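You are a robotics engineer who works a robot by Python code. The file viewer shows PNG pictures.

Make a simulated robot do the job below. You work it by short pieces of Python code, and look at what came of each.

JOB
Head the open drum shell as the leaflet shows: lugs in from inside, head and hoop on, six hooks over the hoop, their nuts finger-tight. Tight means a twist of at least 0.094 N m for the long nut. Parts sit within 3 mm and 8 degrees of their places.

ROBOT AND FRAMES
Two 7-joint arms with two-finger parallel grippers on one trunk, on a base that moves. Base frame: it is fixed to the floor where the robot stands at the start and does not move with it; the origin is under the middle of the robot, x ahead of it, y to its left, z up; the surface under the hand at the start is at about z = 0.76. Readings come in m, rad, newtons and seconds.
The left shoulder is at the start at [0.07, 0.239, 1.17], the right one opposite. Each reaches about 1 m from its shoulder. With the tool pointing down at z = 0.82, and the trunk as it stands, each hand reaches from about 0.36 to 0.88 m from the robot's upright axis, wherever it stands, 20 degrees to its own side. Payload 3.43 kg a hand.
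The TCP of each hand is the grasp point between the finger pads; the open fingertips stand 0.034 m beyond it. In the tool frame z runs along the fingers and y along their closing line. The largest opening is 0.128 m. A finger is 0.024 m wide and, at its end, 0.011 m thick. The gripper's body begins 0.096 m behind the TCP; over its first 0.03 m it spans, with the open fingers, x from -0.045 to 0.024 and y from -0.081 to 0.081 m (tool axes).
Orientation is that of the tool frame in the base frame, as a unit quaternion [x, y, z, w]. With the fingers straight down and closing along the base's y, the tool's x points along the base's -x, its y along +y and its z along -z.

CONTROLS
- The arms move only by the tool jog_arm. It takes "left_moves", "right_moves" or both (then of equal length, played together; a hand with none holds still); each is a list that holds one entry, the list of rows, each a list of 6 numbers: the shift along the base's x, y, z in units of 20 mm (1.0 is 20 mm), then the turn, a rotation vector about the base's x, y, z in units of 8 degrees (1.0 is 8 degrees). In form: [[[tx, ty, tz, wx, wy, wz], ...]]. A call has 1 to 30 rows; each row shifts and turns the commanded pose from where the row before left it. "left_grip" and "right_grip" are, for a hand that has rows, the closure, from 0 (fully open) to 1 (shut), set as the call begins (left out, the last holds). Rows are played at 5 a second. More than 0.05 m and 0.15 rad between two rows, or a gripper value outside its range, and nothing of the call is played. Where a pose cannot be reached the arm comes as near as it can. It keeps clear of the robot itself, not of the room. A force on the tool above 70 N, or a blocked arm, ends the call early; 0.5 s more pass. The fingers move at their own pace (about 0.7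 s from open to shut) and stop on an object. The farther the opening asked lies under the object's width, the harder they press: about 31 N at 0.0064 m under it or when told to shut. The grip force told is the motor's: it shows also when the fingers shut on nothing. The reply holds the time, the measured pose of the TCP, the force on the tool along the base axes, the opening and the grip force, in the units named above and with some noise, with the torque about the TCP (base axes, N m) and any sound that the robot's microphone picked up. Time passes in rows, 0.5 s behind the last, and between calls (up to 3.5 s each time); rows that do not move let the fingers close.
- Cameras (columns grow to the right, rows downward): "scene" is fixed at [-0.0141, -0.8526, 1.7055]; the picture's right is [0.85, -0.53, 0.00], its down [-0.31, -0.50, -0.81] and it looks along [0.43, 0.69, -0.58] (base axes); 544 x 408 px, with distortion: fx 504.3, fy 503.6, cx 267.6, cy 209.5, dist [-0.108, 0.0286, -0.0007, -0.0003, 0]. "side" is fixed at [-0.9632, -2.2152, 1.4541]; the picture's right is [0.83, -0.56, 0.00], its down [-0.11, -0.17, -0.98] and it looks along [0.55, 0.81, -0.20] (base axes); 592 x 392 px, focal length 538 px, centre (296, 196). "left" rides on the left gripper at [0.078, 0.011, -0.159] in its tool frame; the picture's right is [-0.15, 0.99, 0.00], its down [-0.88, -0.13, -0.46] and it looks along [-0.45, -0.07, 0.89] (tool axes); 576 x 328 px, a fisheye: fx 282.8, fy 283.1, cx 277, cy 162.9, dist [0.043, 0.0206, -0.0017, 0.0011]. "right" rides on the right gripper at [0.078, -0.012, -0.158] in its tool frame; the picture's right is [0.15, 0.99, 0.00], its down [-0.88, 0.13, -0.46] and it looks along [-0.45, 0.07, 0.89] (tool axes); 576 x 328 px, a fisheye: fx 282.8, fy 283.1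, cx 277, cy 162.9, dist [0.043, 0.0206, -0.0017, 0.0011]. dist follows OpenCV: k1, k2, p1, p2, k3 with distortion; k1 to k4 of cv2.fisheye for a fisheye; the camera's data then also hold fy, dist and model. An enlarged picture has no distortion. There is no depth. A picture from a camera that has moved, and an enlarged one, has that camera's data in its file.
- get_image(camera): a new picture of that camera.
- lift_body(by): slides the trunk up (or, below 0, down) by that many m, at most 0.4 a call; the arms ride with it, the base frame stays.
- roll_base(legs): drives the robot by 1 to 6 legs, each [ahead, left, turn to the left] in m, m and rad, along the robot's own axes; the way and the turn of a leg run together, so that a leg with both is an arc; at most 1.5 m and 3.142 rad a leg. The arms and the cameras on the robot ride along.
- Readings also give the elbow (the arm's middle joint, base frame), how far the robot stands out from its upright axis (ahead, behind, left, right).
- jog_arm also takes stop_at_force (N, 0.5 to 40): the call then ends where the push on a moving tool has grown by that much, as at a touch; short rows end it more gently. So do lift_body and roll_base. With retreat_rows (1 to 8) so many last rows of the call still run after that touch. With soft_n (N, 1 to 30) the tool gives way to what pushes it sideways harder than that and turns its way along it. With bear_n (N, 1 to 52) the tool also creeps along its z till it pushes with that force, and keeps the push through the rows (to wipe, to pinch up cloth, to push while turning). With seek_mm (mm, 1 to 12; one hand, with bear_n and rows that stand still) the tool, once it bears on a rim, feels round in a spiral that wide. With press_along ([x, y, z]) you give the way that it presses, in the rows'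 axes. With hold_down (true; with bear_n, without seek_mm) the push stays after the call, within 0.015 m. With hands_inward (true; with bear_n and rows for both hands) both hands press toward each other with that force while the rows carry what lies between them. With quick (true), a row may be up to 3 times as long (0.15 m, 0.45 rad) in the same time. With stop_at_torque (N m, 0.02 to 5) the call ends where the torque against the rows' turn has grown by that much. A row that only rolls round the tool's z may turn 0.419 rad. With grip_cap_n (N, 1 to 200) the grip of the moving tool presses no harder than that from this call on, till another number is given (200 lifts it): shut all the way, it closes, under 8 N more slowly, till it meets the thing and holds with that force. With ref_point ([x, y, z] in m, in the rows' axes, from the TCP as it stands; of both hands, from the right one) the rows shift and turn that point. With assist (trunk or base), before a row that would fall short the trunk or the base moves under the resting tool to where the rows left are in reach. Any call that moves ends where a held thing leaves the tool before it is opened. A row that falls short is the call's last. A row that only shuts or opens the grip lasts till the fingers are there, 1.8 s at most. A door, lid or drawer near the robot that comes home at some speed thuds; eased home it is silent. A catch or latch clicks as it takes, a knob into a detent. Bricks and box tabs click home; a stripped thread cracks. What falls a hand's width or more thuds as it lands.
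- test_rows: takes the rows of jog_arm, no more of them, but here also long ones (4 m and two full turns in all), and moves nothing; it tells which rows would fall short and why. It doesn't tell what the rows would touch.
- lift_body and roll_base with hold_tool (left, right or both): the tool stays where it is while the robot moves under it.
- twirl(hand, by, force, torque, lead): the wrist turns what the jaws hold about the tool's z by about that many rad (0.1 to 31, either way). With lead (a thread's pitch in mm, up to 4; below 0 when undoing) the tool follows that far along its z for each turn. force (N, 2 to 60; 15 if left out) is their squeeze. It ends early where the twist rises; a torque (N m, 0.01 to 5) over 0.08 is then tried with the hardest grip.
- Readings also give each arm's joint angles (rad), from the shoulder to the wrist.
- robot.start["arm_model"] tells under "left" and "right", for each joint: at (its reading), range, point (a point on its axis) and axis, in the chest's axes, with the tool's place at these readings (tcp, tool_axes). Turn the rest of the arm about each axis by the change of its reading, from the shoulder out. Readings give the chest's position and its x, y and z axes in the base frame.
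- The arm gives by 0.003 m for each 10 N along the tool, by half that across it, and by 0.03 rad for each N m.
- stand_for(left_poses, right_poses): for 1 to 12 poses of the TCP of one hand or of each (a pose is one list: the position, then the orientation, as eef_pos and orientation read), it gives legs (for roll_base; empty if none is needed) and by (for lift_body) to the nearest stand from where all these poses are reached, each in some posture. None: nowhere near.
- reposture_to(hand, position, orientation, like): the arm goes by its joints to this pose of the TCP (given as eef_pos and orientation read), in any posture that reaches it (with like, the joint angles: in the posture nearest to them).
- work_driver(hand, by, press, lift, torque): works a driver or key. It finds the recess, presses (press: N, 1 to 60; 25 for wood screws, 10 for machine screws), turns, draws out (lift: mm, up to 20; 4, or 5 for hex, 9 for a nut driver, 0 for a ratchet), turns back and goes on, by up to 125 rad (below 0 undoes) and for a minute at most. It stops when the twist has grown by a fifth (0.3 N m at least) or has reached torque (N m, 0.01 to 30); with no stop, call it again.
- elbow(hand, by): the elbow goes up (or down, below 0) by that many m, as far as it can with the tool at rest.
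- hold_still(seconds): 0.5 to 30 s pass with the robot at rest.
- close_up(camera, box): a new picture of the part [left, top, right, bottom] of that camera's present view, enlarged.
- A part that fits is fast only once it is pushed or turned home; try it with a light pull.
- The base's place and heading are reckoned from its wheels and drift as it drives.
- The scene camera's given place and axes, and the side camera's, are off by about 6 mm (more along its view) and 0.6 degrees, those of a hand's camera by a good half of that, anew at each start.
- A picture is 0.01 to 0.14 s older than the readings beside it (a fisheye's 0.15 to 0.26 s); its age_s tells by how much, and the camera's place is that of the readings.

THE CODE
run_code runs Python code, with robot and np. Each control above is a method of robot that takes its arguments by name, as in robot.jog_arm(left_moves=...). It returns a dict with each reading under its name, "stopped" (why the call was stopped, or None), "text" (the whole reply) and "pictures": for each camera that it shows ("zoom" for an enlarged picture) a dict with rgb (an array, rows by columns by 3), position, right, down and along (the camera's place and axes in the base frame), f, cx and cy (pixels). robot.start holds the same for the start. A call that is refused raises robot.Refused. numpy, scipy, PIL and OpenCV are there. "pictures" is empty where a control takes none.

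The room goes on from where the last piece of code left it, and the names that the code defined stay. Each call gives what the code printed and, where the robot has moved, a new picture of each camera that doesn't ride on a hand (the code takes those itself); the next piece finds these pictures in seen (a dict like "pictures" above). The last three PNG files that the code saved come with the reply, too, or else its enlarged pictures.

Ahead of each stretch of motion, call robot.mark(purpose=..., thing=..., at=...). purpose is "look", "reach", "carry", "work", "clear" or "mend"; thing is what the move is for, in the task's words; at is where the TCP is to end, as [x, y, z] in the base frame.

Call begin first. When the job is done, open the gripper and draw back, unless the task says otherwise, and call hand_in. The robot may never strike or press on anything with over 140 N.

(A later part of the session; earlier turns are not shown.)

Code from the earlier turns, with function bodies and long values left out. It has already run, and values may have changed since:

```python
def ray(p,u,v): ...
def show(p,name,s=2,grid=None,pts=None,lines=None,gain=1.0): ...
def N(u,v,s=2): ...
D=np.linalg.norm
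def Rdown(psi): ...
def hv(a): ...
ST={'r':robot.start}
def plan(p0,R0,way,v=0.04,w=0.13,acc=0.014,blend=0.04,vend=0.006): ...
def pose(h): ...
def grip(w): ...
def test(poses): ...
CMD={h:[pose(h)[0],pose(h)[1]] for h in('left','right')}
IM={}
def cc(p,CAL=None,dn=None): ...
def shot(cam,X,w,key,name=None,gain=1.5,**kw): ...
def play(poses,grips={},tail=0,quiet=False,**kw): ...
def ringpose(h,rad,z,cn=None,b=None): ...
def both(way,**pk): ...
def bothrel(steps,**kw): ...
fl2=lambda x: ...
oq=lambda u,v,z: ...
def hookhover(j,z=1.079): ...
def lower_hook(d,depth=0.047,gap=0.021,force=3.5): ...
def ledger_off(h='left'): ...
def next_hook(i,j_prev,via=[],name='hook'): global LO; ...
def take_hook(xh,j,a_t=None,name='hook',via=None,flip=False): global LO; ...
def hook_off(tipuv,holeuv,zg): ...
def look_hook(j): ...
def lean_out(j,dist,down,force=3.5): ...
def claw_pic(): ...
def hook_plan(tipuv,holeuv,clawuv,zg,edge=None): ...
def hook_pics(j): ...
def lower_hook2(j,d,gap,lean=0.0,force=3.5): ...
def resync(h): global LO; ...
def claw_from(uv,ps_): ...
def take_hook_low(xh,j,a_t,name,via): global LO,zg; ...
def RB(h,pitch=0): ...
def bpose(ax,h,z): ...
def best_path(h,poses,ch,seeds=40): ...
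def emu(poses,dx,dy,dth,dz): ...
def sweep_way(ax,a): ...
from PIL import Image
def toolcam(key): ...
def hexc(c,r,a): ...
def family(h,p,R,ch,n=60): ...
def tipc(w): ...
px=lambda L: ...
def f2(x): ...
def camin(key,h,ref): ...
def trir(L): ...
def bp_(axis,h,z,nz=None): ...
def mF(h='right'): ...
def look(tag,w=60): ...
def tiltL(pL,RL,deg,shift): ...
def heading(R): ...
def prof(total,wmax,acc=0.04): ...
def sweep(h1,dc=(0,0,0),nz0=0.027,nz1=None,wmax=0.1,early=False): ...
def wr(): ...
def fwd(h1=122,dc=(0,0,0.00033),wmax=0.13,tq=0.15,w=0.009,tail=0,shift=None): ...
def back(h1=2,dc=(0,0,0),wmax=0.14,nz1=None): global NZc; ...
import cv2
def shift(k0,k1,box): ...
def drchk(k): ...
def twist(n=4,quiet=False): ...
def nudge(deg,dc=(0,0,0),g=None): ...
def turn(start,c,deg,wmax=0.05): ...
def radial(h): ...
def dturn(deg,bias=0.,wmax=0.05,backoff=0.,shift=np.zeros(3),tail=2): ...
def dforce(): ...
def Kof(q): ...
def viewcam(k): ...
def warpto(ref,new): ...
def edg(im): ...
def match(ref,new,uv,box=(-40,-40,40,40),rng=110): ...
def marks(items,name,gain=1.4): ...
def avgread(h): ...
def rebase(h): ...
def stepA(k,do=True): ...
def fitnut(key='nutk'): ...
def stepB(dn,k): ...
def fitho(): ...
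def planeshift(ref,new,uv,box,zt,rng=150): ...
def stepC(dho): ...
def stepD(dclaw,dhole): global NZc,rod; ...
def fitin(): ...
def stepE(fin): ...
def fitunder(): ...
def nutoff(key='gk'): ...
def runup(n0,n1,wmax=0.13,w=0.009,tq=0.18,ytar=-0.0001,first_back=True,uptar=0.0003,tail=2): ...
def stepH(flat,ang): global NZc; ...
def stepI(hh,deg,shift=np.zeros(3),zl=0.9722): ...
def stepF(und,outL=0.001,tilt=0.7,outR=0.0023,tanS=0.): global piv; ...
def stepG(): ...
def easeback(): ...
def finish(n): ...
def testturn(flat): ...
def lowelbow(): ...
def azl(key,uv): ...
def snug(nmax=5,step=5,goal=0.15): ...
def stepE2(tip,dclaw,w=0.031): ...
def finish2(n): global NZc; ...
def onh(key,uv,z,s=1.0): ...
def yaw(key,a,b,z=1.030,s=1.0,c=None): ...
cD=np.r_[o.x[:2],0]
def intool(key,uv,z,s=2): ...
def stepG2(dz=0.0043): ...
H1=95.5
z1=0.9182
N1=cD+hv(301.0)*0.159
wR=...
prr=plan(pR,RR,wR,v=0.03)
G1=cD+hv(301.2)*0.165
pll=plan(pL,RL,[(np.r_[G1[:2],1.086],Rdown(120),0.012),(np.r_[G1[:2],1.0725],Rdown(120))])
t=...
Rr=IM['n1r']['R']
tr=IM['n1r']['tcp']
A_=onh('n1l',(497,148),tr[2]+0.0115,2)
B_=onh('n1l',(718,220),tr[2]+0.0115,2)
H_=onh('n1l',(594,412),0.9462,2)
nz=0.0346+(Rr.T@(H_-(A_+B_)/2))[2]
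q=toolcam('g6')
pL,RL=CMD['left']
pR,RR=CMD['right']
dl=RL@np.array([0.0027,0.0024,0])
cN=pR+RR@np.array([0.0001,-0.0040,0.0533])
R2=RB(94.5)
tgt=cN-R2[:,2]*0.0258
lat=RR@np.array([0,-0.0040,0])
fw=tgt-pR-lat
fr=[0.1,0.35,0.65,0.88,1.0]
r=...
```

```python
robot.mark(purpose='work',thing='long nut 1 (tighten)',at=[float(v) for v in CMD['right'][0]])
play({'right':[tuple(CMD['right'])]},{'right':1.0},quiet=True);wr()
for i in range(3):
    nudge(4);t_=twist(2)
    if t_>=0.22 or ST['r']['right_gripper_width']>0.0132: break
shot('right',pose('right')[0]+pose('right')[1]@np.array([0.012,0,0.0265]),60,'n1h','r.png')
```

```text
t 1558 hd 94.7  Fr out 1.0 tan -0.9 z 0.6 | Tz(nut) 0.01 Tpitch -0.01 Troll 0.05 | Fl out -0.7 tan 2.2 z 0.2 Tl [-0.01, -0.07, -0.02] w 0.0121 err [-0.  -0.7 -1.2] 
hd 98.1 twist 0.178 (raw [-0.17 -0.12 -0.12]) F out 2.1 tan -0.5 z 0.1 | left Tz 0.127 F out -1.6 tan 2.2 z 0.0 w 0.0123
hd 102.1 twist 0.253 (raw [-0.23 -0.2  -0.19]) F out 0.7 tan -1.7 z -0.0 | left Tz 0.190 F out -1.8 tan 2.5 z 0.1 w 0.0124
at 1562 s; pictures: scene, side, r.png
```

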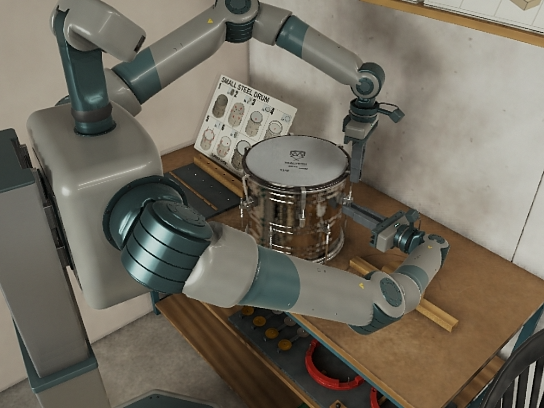

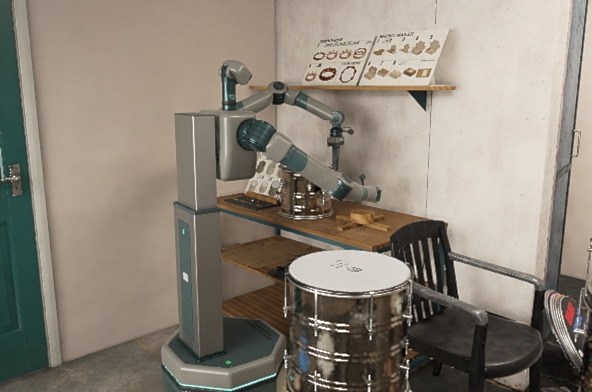

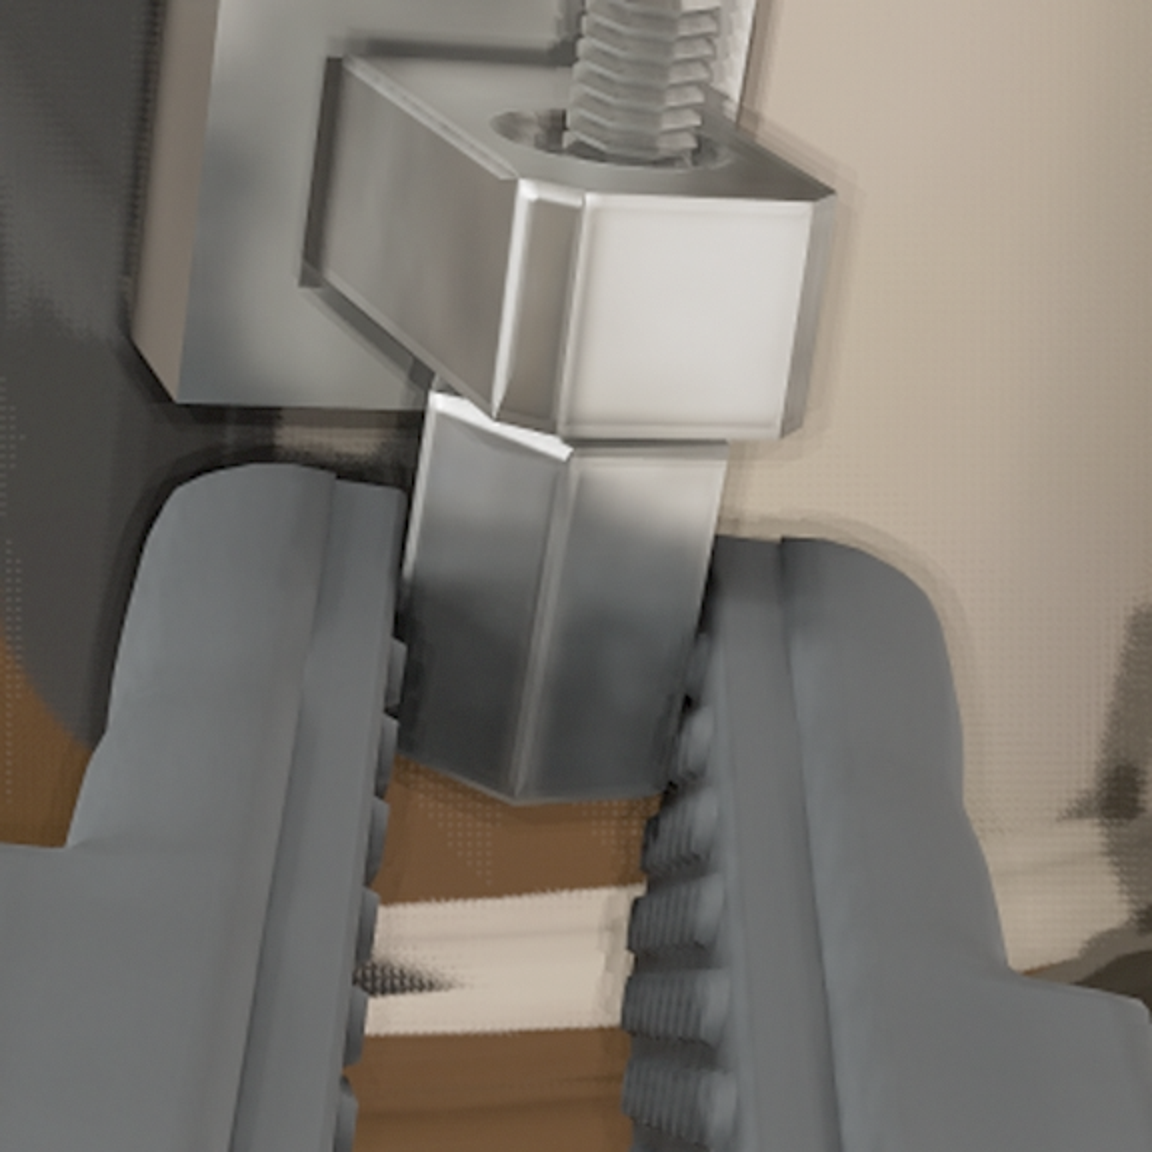

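```python
pR,RR=CMD['right']
robot.mark(purpose='clear',thing='drum',at=[float(v) for v in pR-RR[:,2]*0.06])
play({'right':[tuple(CMD['right'])]},{'right':grip(0.024)},quiet=True)
rebase('right');pR,RR=CMD['right'];pL,RL=CMD['left'];o1=hv(301)
pll=[(pL,RL),(pL+o1*0.001,RL)]+plan(pL+o1*0.001,RL,[(np.r_[(pL+o1*0.002)[:2],1.09],RL)])
prr=plan(pR,RR,[(pR-RR[:,2]*0.05+[-0.002,0,0.004],RR)],v=0.02)
if 'every row' in test({'left':pll,'right':prr}):
    play({'left':pll,'right':prr},{'left':grip(0.028)})
    shot('left',np.r_[(cD+hv(301)*0.152)[:2],1.028],60,'hy1b','l.png',gain=1.3)
    show(IM['hy1b']['raw'],'a.png',gain=1.3)
    shot('right',np.r_[(cD+hv(301)*0.158)[:2],0.975],170,'fin1','r.png',gain=1.3)
```

```text
test: every row is in reach
l t 1564.6 p [ 0.7647 -0.0235  1.0883] psi 121.3 F [-0.4, 0.0, 0.0] T [0.02, -0.01, -0.01] w 0.028 0.1 err [-1.5 -1.  -1.7] [0.9 0.6 1.3] rows 5
r t 1564.6 p [ 0.7744 -0.0863  0.9202] psi 96.3 F [-0.6, -0.5, 0.2] T [0.0, -0.01, 0.04] w 0.0246 0.0 err [ 1.2 -1.7 -0.8] [0.2 0.  0.1] rows 5
  >> stops so far: 1
at 1565 s; pictures: scene, side, l.png, a.png, r.png
```

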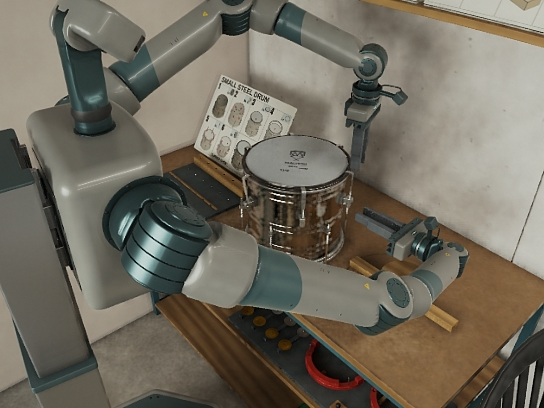

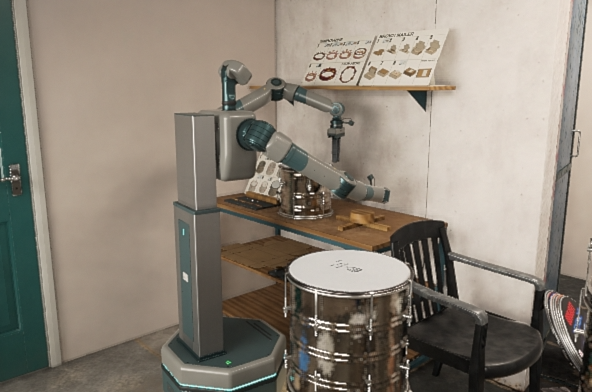

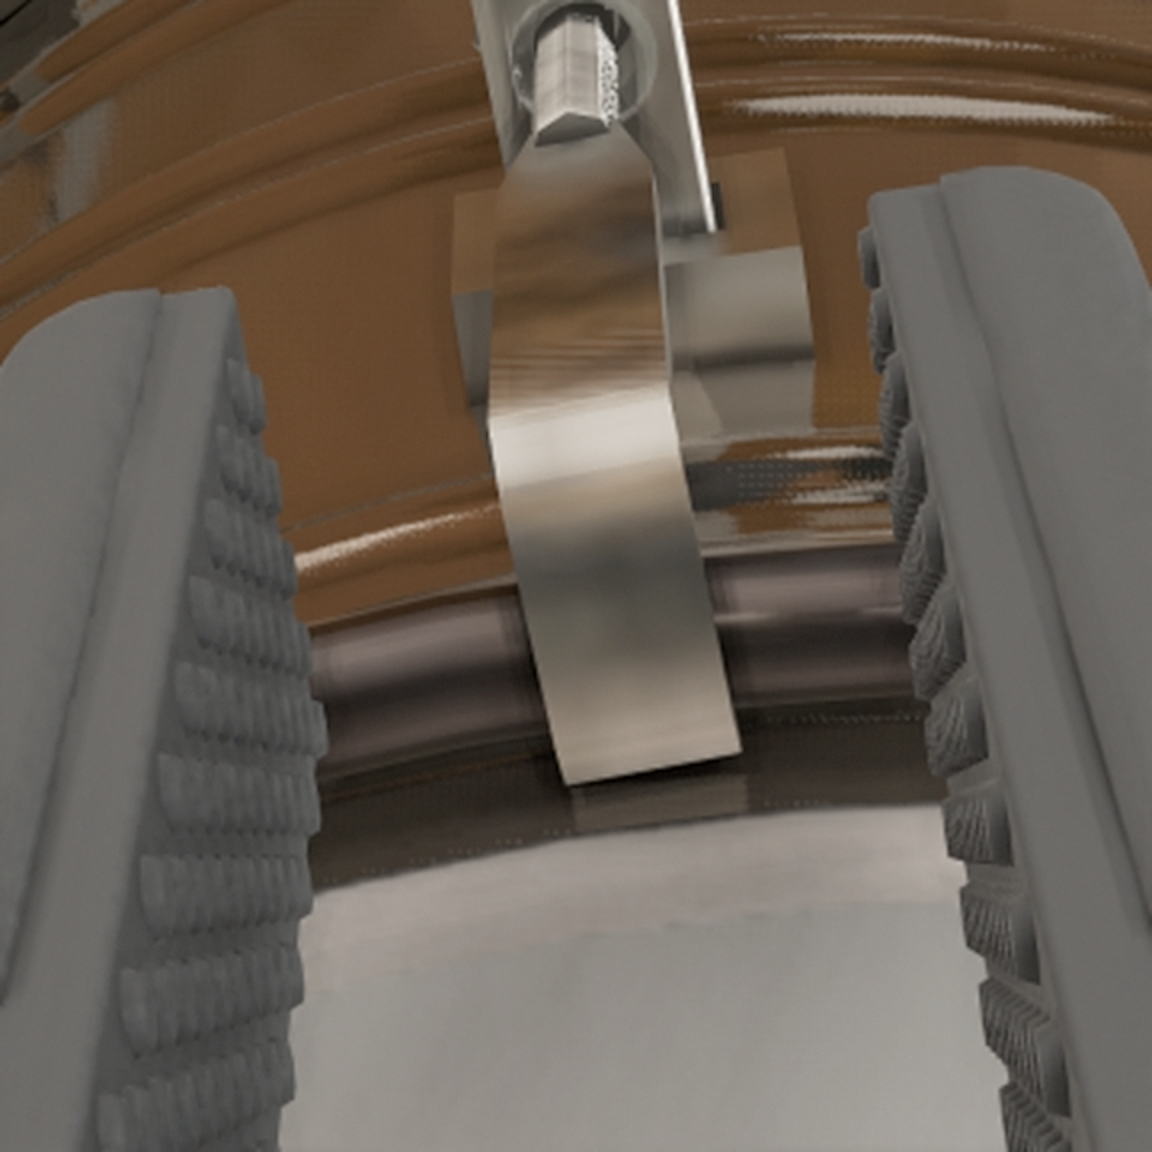

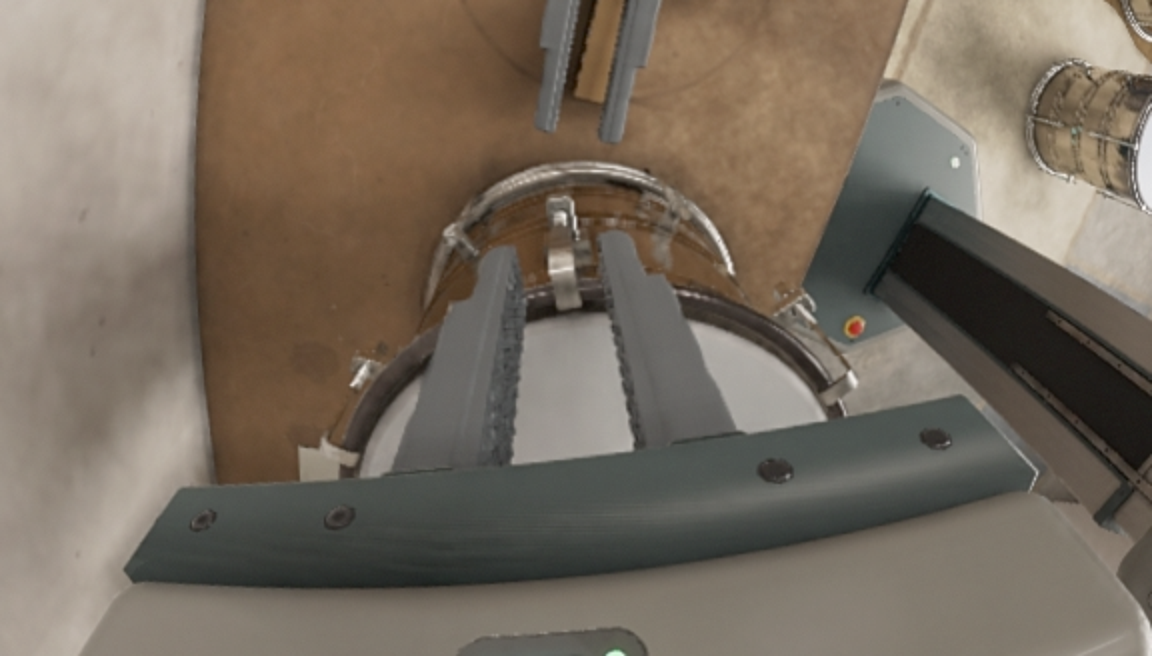

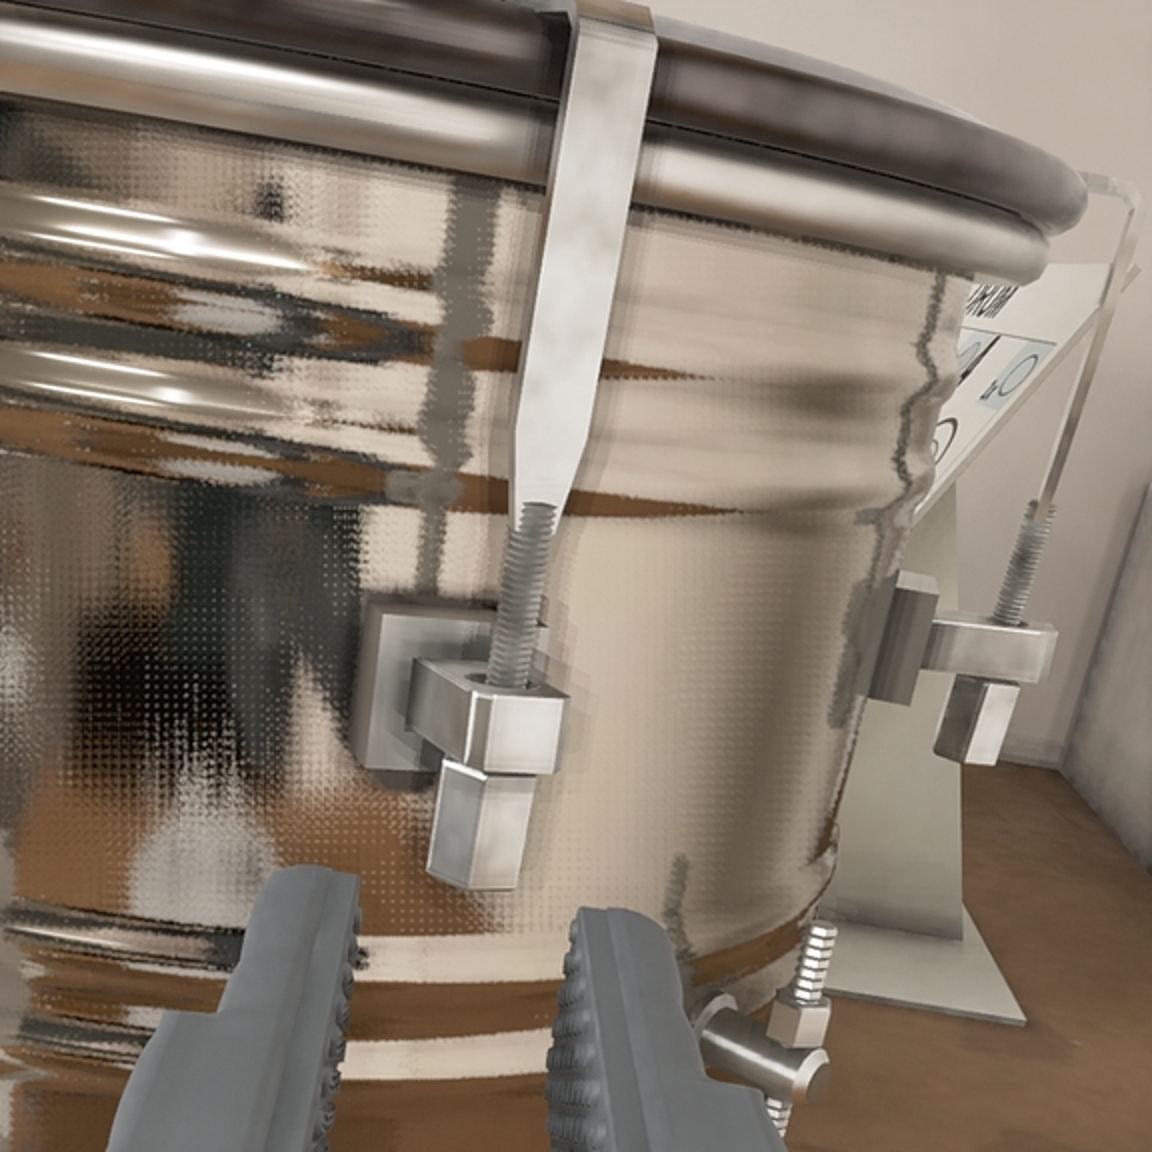

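```python
def tang(key,pts,a):
    t_=hv(a+90);ref=None;o_=[]
    for nm,uv,z in pts:
        X=onh(key,uv,z,2)
        if ref is None: ref=X
        o_.append('%s t %.1f r %.1f'%(nm,(X-ref)@t_*1e3,(X-ref)@hv(a)*1e3))
    print(key,' | '.join(o_))
tang('hy1b',[('socket',(627,271),0.953),('hole',(583,60),0.9465),('shoulder',(579,404),1.028),('claw',(654,769),1.027)],301)
yaw('hy1b',(567,786),(741,752),1.027,2);yaw('hy1b',(455,295),(800,247),0.953,2)
tang('hy6',[('socket',(566,250),0.953),('shoulder',(533,440),1.028),('claw',(584,751),1.027)],241)
yaw('hy6',(497,764),(672,738),1.027,2);yaw('hy6',(391,268),(741,231),0.953,2)
tang('hy5',[('hole',(922,422),0.9465),('shoulder',(571,396),1.027),('claw',(630,863),1.027)],181)
tang('hy4',[('hole',(378,150),0.9465),('shoulder',(652,488),1.027),('claw',(334,663),1.027)],121)
# hook 3: lean of the shank's edge
o,d1_=ray(cc(IM['h3f']),*N(729,705));_,d2_=ray(cc(IM['h3f']),*N(697,515));n_=np.cross(d1_,d2_);n_/=D(n_)
print('hook3 lean (deg, top toward ccw)',np.degrees(np.arctan(-n_[2]/(n_@hv(152)))),'radial part of normal',n_@hv(62))
shot('left',np.r_[(cD+hv(1.3)*0.155)[:2],0.99],90,'hy2b','l.png',gain=1.3)
shot('scene',np.r_[(cD+hv(62)*0.155)[:2],1.025],40,'h3s2','z.png')
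```

```text
hy1b socket t 0.0 r 0.0 | hole t 1.1 r 13.7 | shoulder t 1.8 r 19.9 | claw t 0.7 r -2.8
hy1b width 10.0 ang 300.0 R 139.8 yaw(ccw) 5.0
hy1b width 24.8 ang 299.7 R 142.7 yaw(ccw) 1.3
hy6 socket t 0.0 r 0.0 | shoulder t 2.4 r 15.6 | claw t 1.5 r -3.6
hy6 width 9.9 ang 241.0 R 141.3 yaw(ccw) 3.0
hy6 width 24.9 ang 240.5 R 145.0 yaw(ccw) 0.5
hy5 hole t 0.0 r 0.0 | shoulder t 0.2 r 2.2 | claw t -1.1 r -18.8
hy4 hole t 0.0 r 0.0 | shoulder t 3.2 r 2.5 | claw t 1.0 r -18.0
hook3 lean (deg, top toward ccw) 1.0458581960030962 radial part of normal 0.11848083568260832
at 1565 s; pictures: l.png, z.png
```

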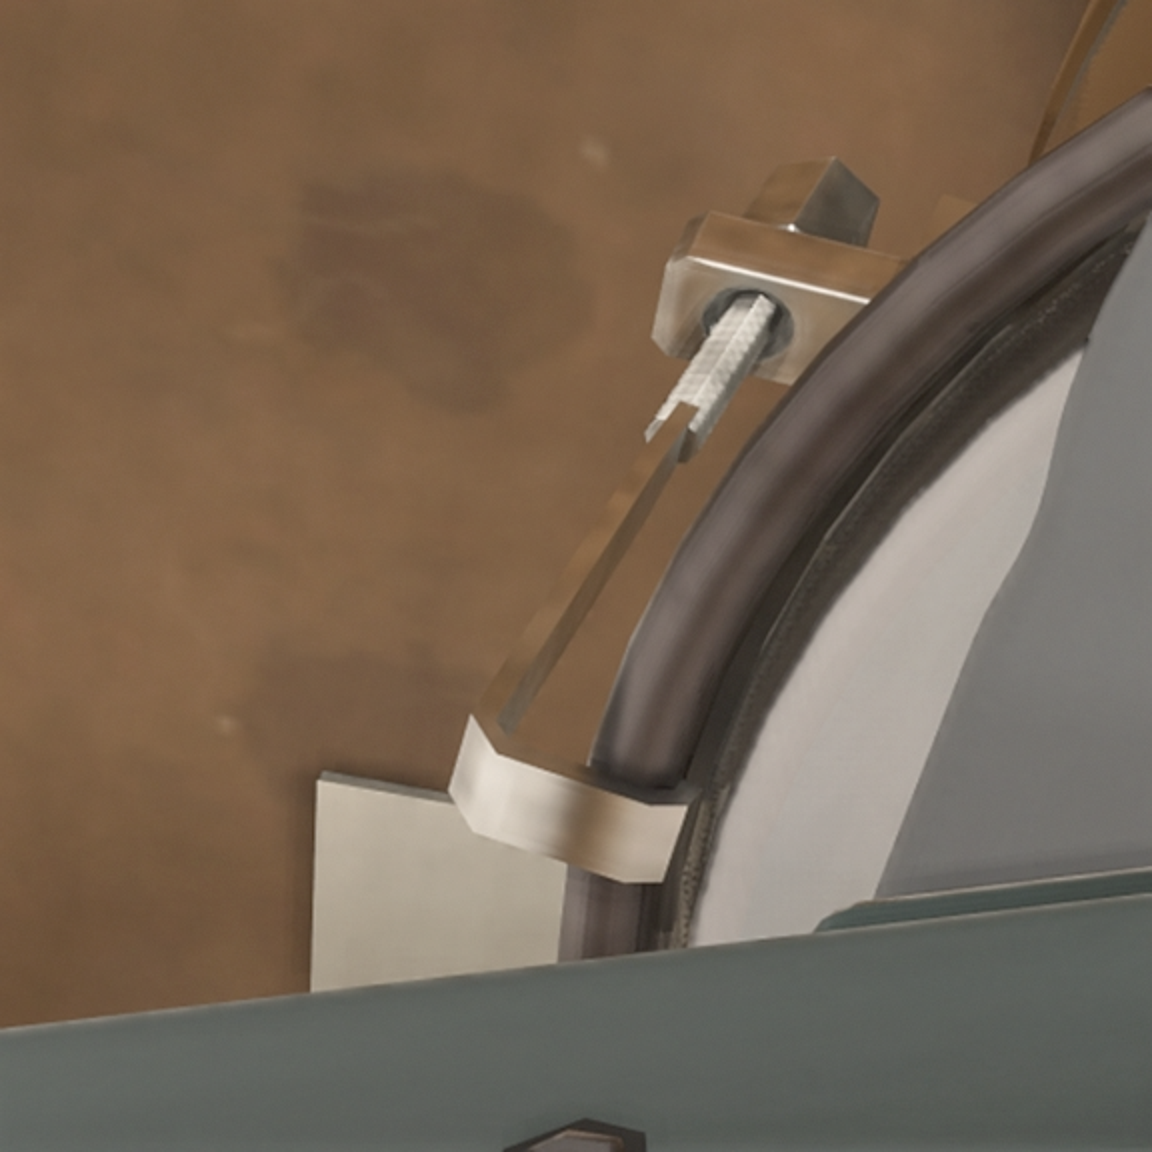

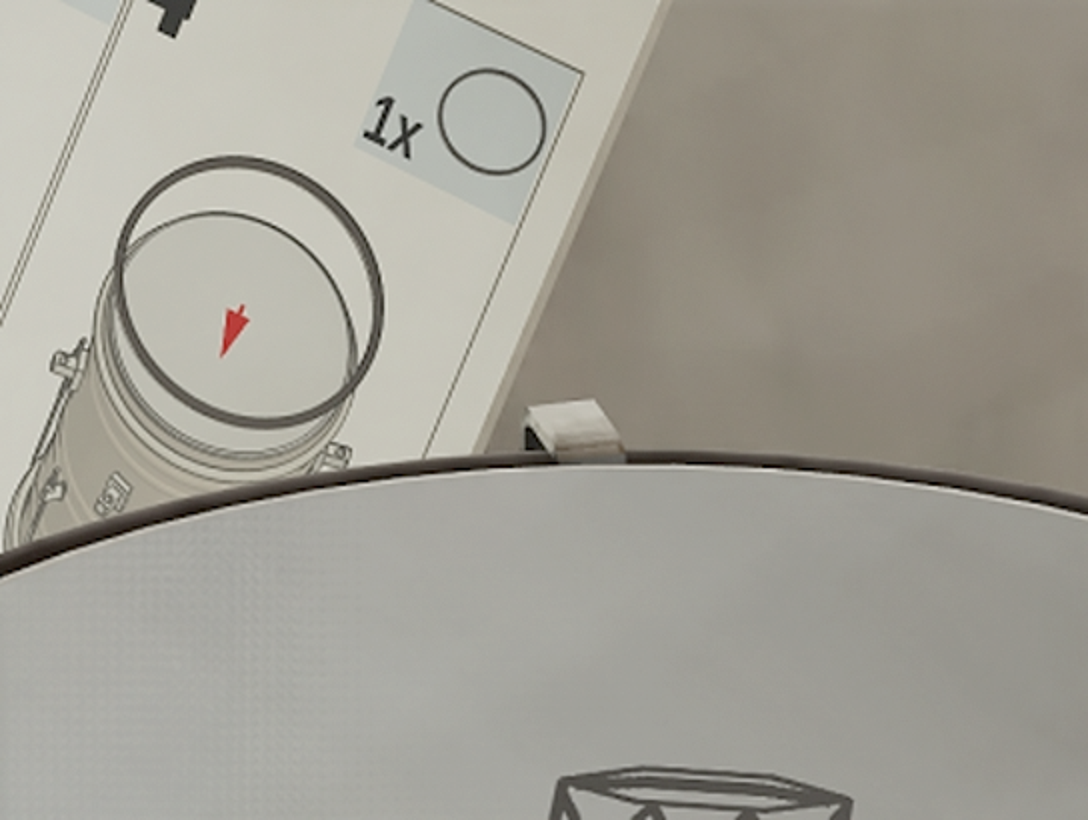

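```python
shot('left',np.r_[(cD+hv(1.3)*0.15)[:2],1.028],44,'hy2c');shot('left',np.r_[(cD+hv(241)*0.15)[:2],1.028],44,'hy6c')
shot('scene',np.r_[(cD+hv(122)*0.155)[:2],1.025],40,'h4s2')
show(cc(IM['hy2c']),'a.png',gain=1.3);show(cc(IM['hy6c']),'b.png',gain=1.3)
ims=[]
for k,(u,v) in(('h3s',(290,205)),('h3s2',(287,216)),('h4s',(308,205)),('h4s2',(308,216))):
    a=np.asarray(IM[k]['rgb'])[v-55:v+55,u-70:u+70].astype(float);ims.append(cv2.resize((255*(a/255)**(1/1.4)).astype(np.uint8),None,fx=4,fy=4,interpolation=cv2.INTER_CUBIC))
Image.fromarray(np.concatenate([np.concatenate(ims[:2],1),np.concatenate(ims[2:],1)],0)).save('z.png')
```

```text
at 1565 s; pictures: a.png, b.png, z.png
```

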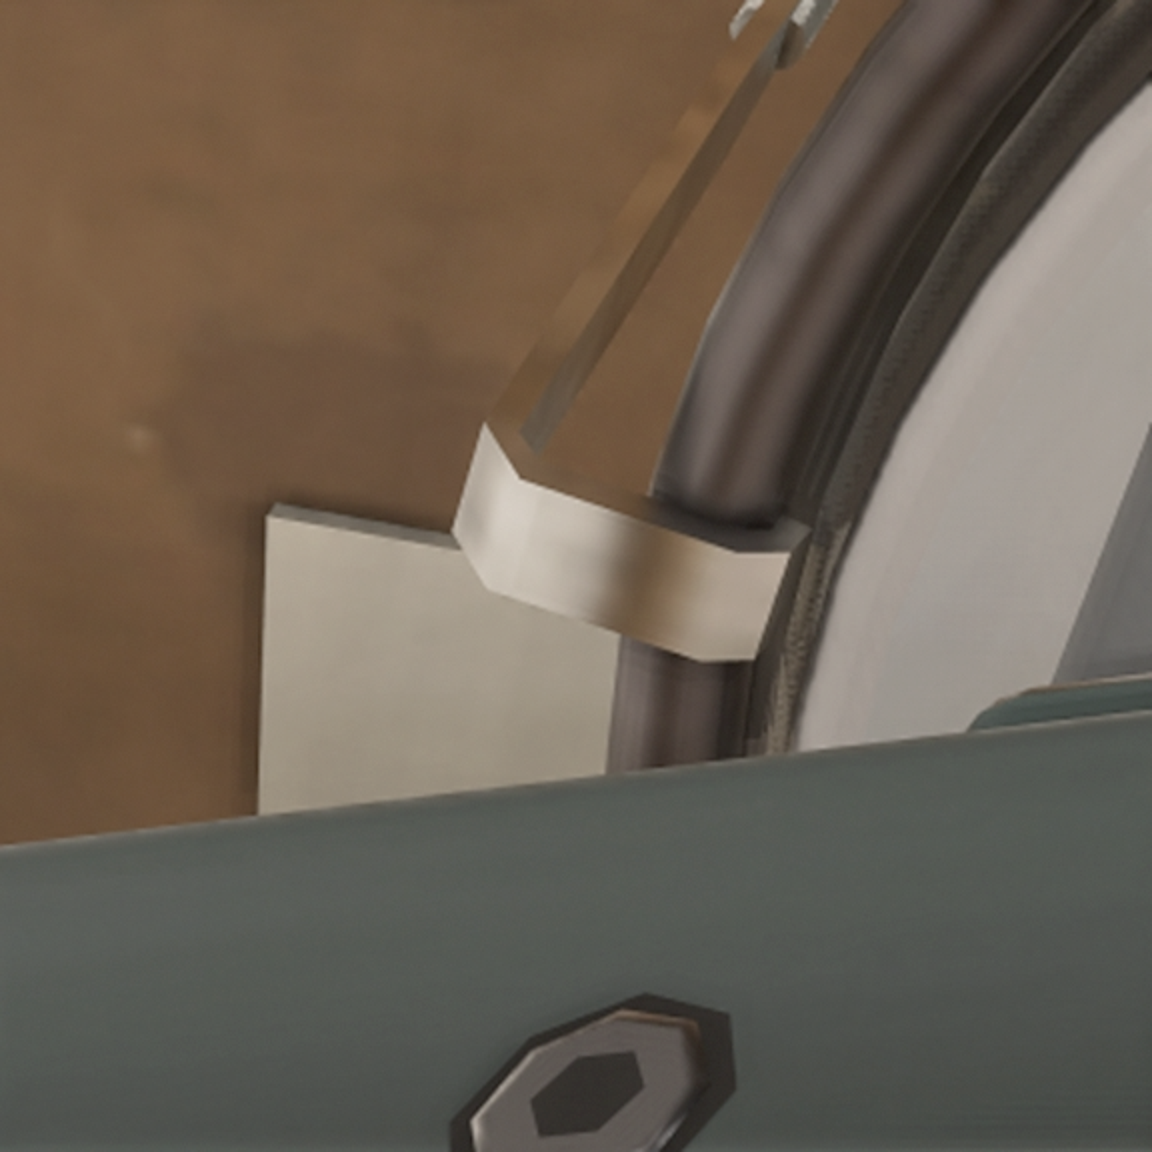

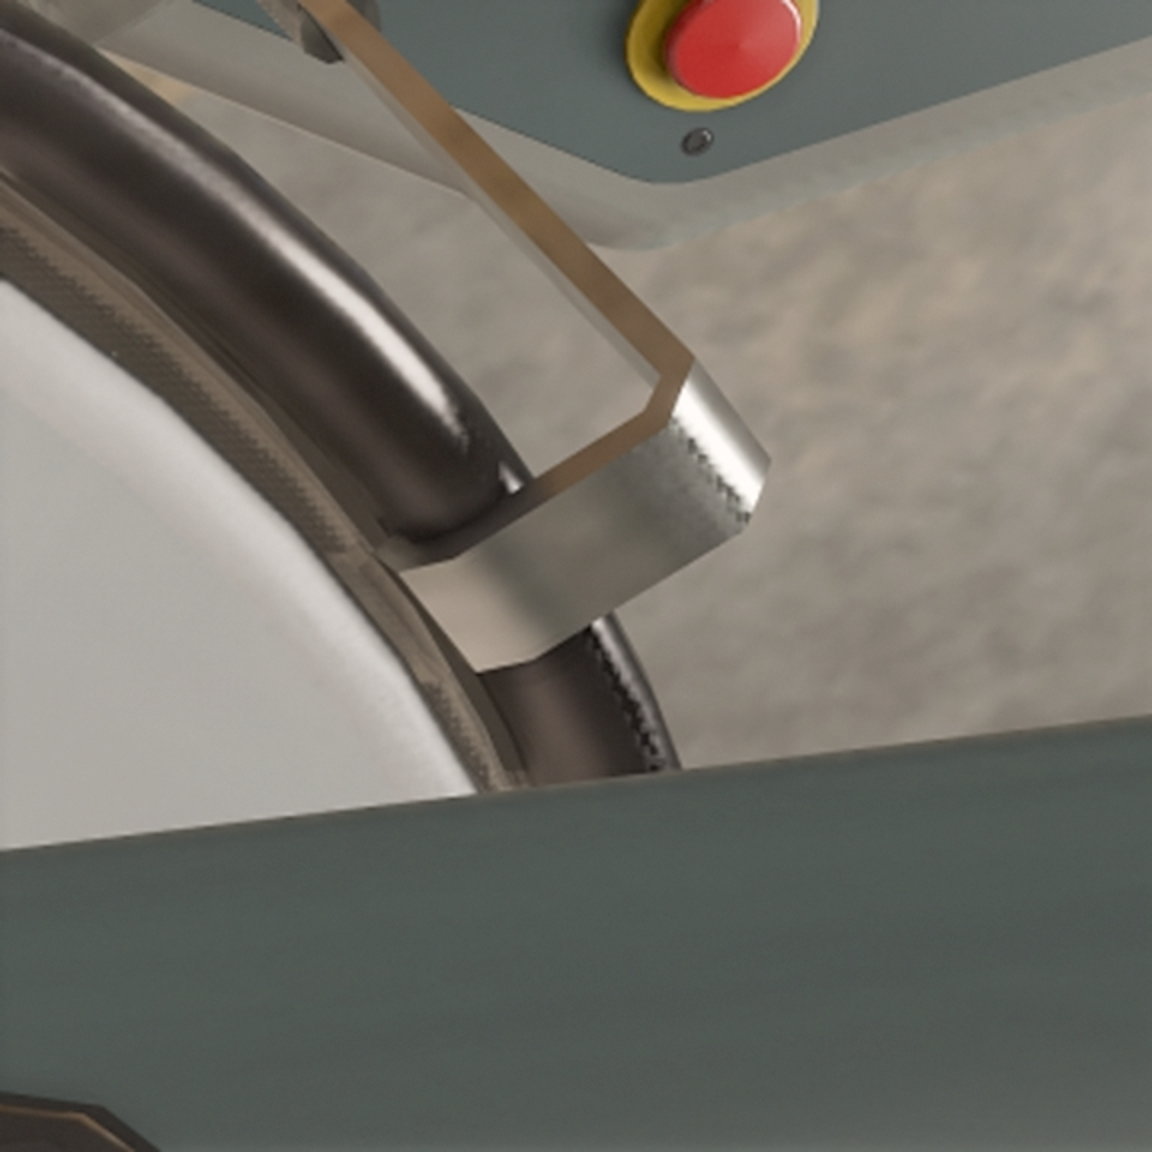

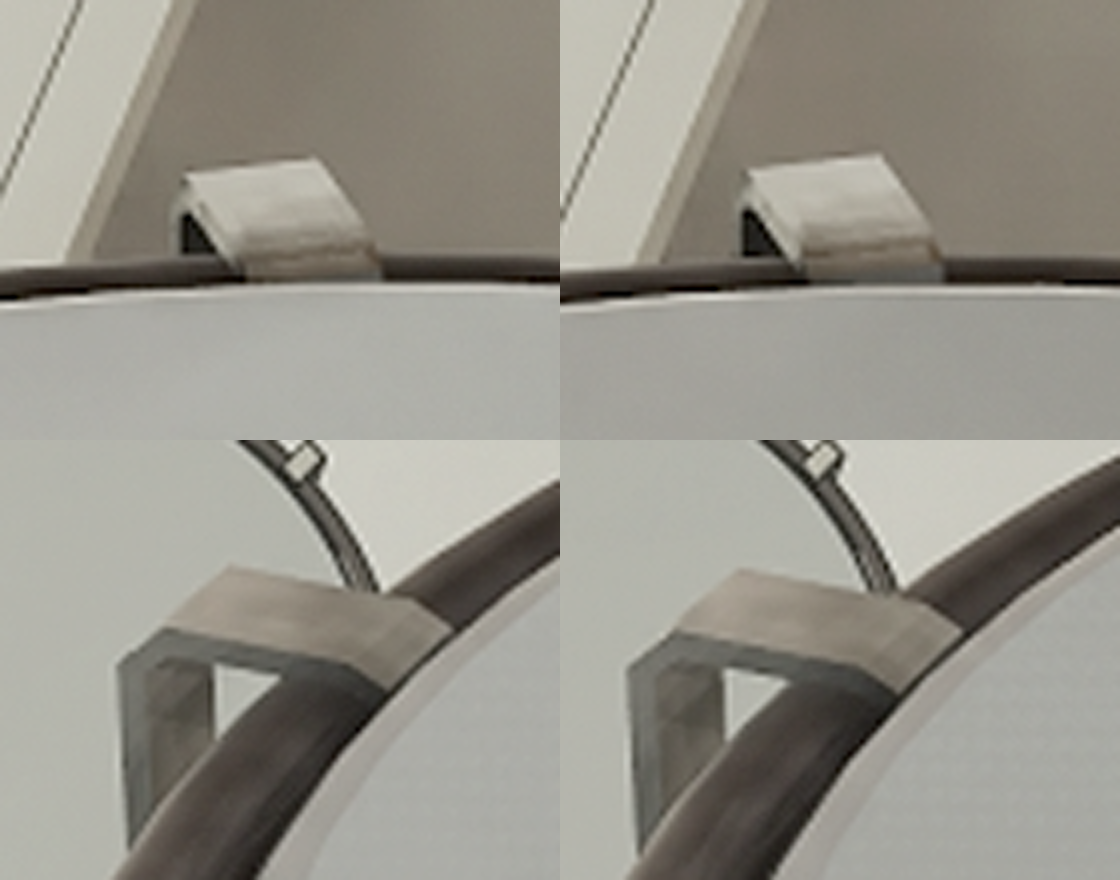

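```python
yaw('hy2c',(485,422),(453,533),1.027,2);yaw('hy2c',(790,550),(755,659),1.027,2);yaw('hy2c',(521,478),(488,588),1.030,2)
yaw('hy6c',(400,572),(477,672),1.027,2);yaw('hy6c',(695,356),(771,461),1.027,2);yaw('hy6c',(670,424),(746,527),1.030,2)
print([k for k in IM.keys()])
```

```text
hy2c width 10.0 ang 0.0 R 158.7 yaw(ccw) -0.6
hy2c width 10.2 ang 1.3 R 138.2 yaw(ccw) -1.3
hy2c width 10.0 ang 0.3 R 155.1 yaw(ccw) -1.0
hy6c width 10.1 ang 240.9 R 142.1 yaw(ccw) 2.9
hy6c width 10.1 ang 242.2 R 162.9 yaw(ccw) 2.0
hy6c width 9.9 ang 241.9 R 159.3 yaw(ccw) 2.3
['l1', 'r1', 'l2', 'l3', 's1', 's2', 'side_shell', 'side_head', 'scene_head', 'r_shell', 'scene_mat', 'l_mat', 'r_mat', 'side_mat', 'scene_shell', 'l_L23', 'scene_L6', 'scene_sock', 'l4', 's3', 'l5', 's4', 'l6', 'l7', 'l8', 'l9', 's5', 's6', 'l10', 'm0', 'm3', 'm2', 'm4', 'm1', 'mL', 'n0', 'n1', 'n3', 'n2', 'n4', 'nL', 'hov', 'm5', 't0', 't1', 'hl', 'hr', 'hl2', 'hs', 'hsc', 'k0', 'k1', 'k2', 'k3', 'sh1', 'sh2', 'nut0', 'sc0', 'nut1', 'upleft', 'upright', 'ho_r0', 'ho_l0', 'ho_r1', 'lg_r0', 'lg_l0', 'ho_r2', 'in_r0', 'in_l0', 'in_s0', 'in_r1', 'in_l1', 'in_s1', 'in2r', 'in2s', 'in3r', 'in3s', 'in4r', 'in4s', 'in5s', 'in5r', 'in5l', 'in6r', 'in6s', 'in7r', 'in7s', 'in8r', 'in8s', 's1r', 's1s', 's2r', 's2s', 's3r', 's3s', 's4r', 's4s', 's5r', 's6r', 's7r', 'dr', 's8r0', 's8r1', 'dr1', 's9r0', 's9r1', 'dr2', 's10r0', 's10r1', 'dr3', 's11a', 's11b', 'dr4', 's12a', 's12b', 'dr5', 's13a', 's13b', 'dr6', 's13r', 's13s', 's13c', 's13l', 's14a', 's14b', 'dr7', 's15a', 's15b', 'dr8', 's16a', 's16b', 'dr9', 's17', 's18a', 's18b', 'dr10', 's19', 't1l', 't1r', 'dr11', 'dr12', 't2l', 'dr13', 't3r', 'dr14', 't4r', 'nutk', 'hk_r', 'hk_l', 'lgk', 'ik_r', 'ik_l', 'uk_r', 'uk_l', 'uk_s', 'f1', 'f2', 'f3', 'f4', 'g0', 'gk', 'g1',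 'd2a', 'g2', 'tk_l', 'tk_r', 'drk', 'h_s', 'h_c', 'sideL', 'sideR', 'g3', 'g3l', 'g4', 'g4l', 'g5l', 'g2b', 'g6', 'sc1', 'lgk2', 'lgk3', 'pl5', 'h3s', 'h4s', 'hy1', 'hy2', 'hy3', 'h3a', 'h3b', 'h3c', 'h3d', 'h3e', 'h3f', 'hy4', 'hy5r', 'hy5', 'pl6', 'pl6b', 'cl6', 'pl6c', 'pl6d', 'g7', 'pl6e', 'hy6', 'fin6', 'n1r', 'n1l', 'n1g', 'n1l2', 'n1h', 'hy1b', 'fin1', 'hy2b', 'h3s2', 'hy2c', 'hy6c', 'h4s2']
at 1565 s; pictures: none, as the robot has not moved
```

```python
rebase('left');rebase('right');pL,RL=CMD['left'];pR,RR=CMD['right']
LOOK=(np.array([0.588,0.095,1.098]),Rdown(62))
REST=(np.array([0.56,-0.17,1.03]),RB(66))
pll=plan(pL,RL,[(np.array([0.70,0.02,1.098]),Rdown(100),0.04),LOOK])
prr=plan(pR,RR,[(np.array([0.74,-0.135,0.96]),RB(92),0.04),REST],v=0.03)
if 'every row' in test({'left':pll,'right':prr}):
    robot.mark(purpose='look',thing='hooks 5 and 6 (their seat on the hoop)',at=[float(v) for v in LOOK[0]])
    play({'left':pll,'right':prr})
    shot('left',np.r_[(cD+hv(181.5)*0.152)[:2],1.028],50,'hy5b','a.png',gain=1.3)
    shot('left',np.r_[(cD+hv(241)*0.152)[:2],1.028],50,'hy6d','b.png',gain=1.3)
    show(IM['hy5b']['raw'],'l.png',gain=1.3)
```

```text
test: every row is in reach
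l t 1567.4 p [0.5882 0.0942 1.0986] psi 63.5 F [0.1, -0.7, 0.9] T [-0.01, 0.0, 0.01] w 0.028 0.1 err [ 0.2 -0.8  0.6] [ 1.1 -0.4  1.5] rows 11
r t 1567.4 p [ 0.56   -0.1705  1.0311] psi -71.1 F [0.2, 0.2, -1.0] T [0.02, 0.0, -0.01] w 0.0246 0.0 err [ 0.  -0.5  1.1] [-0.3 -0.1 -0.1] rows 11
  >> stops so far: 1
at 1567 s; pictures: scene, side, a.png, b.png, l.png
```

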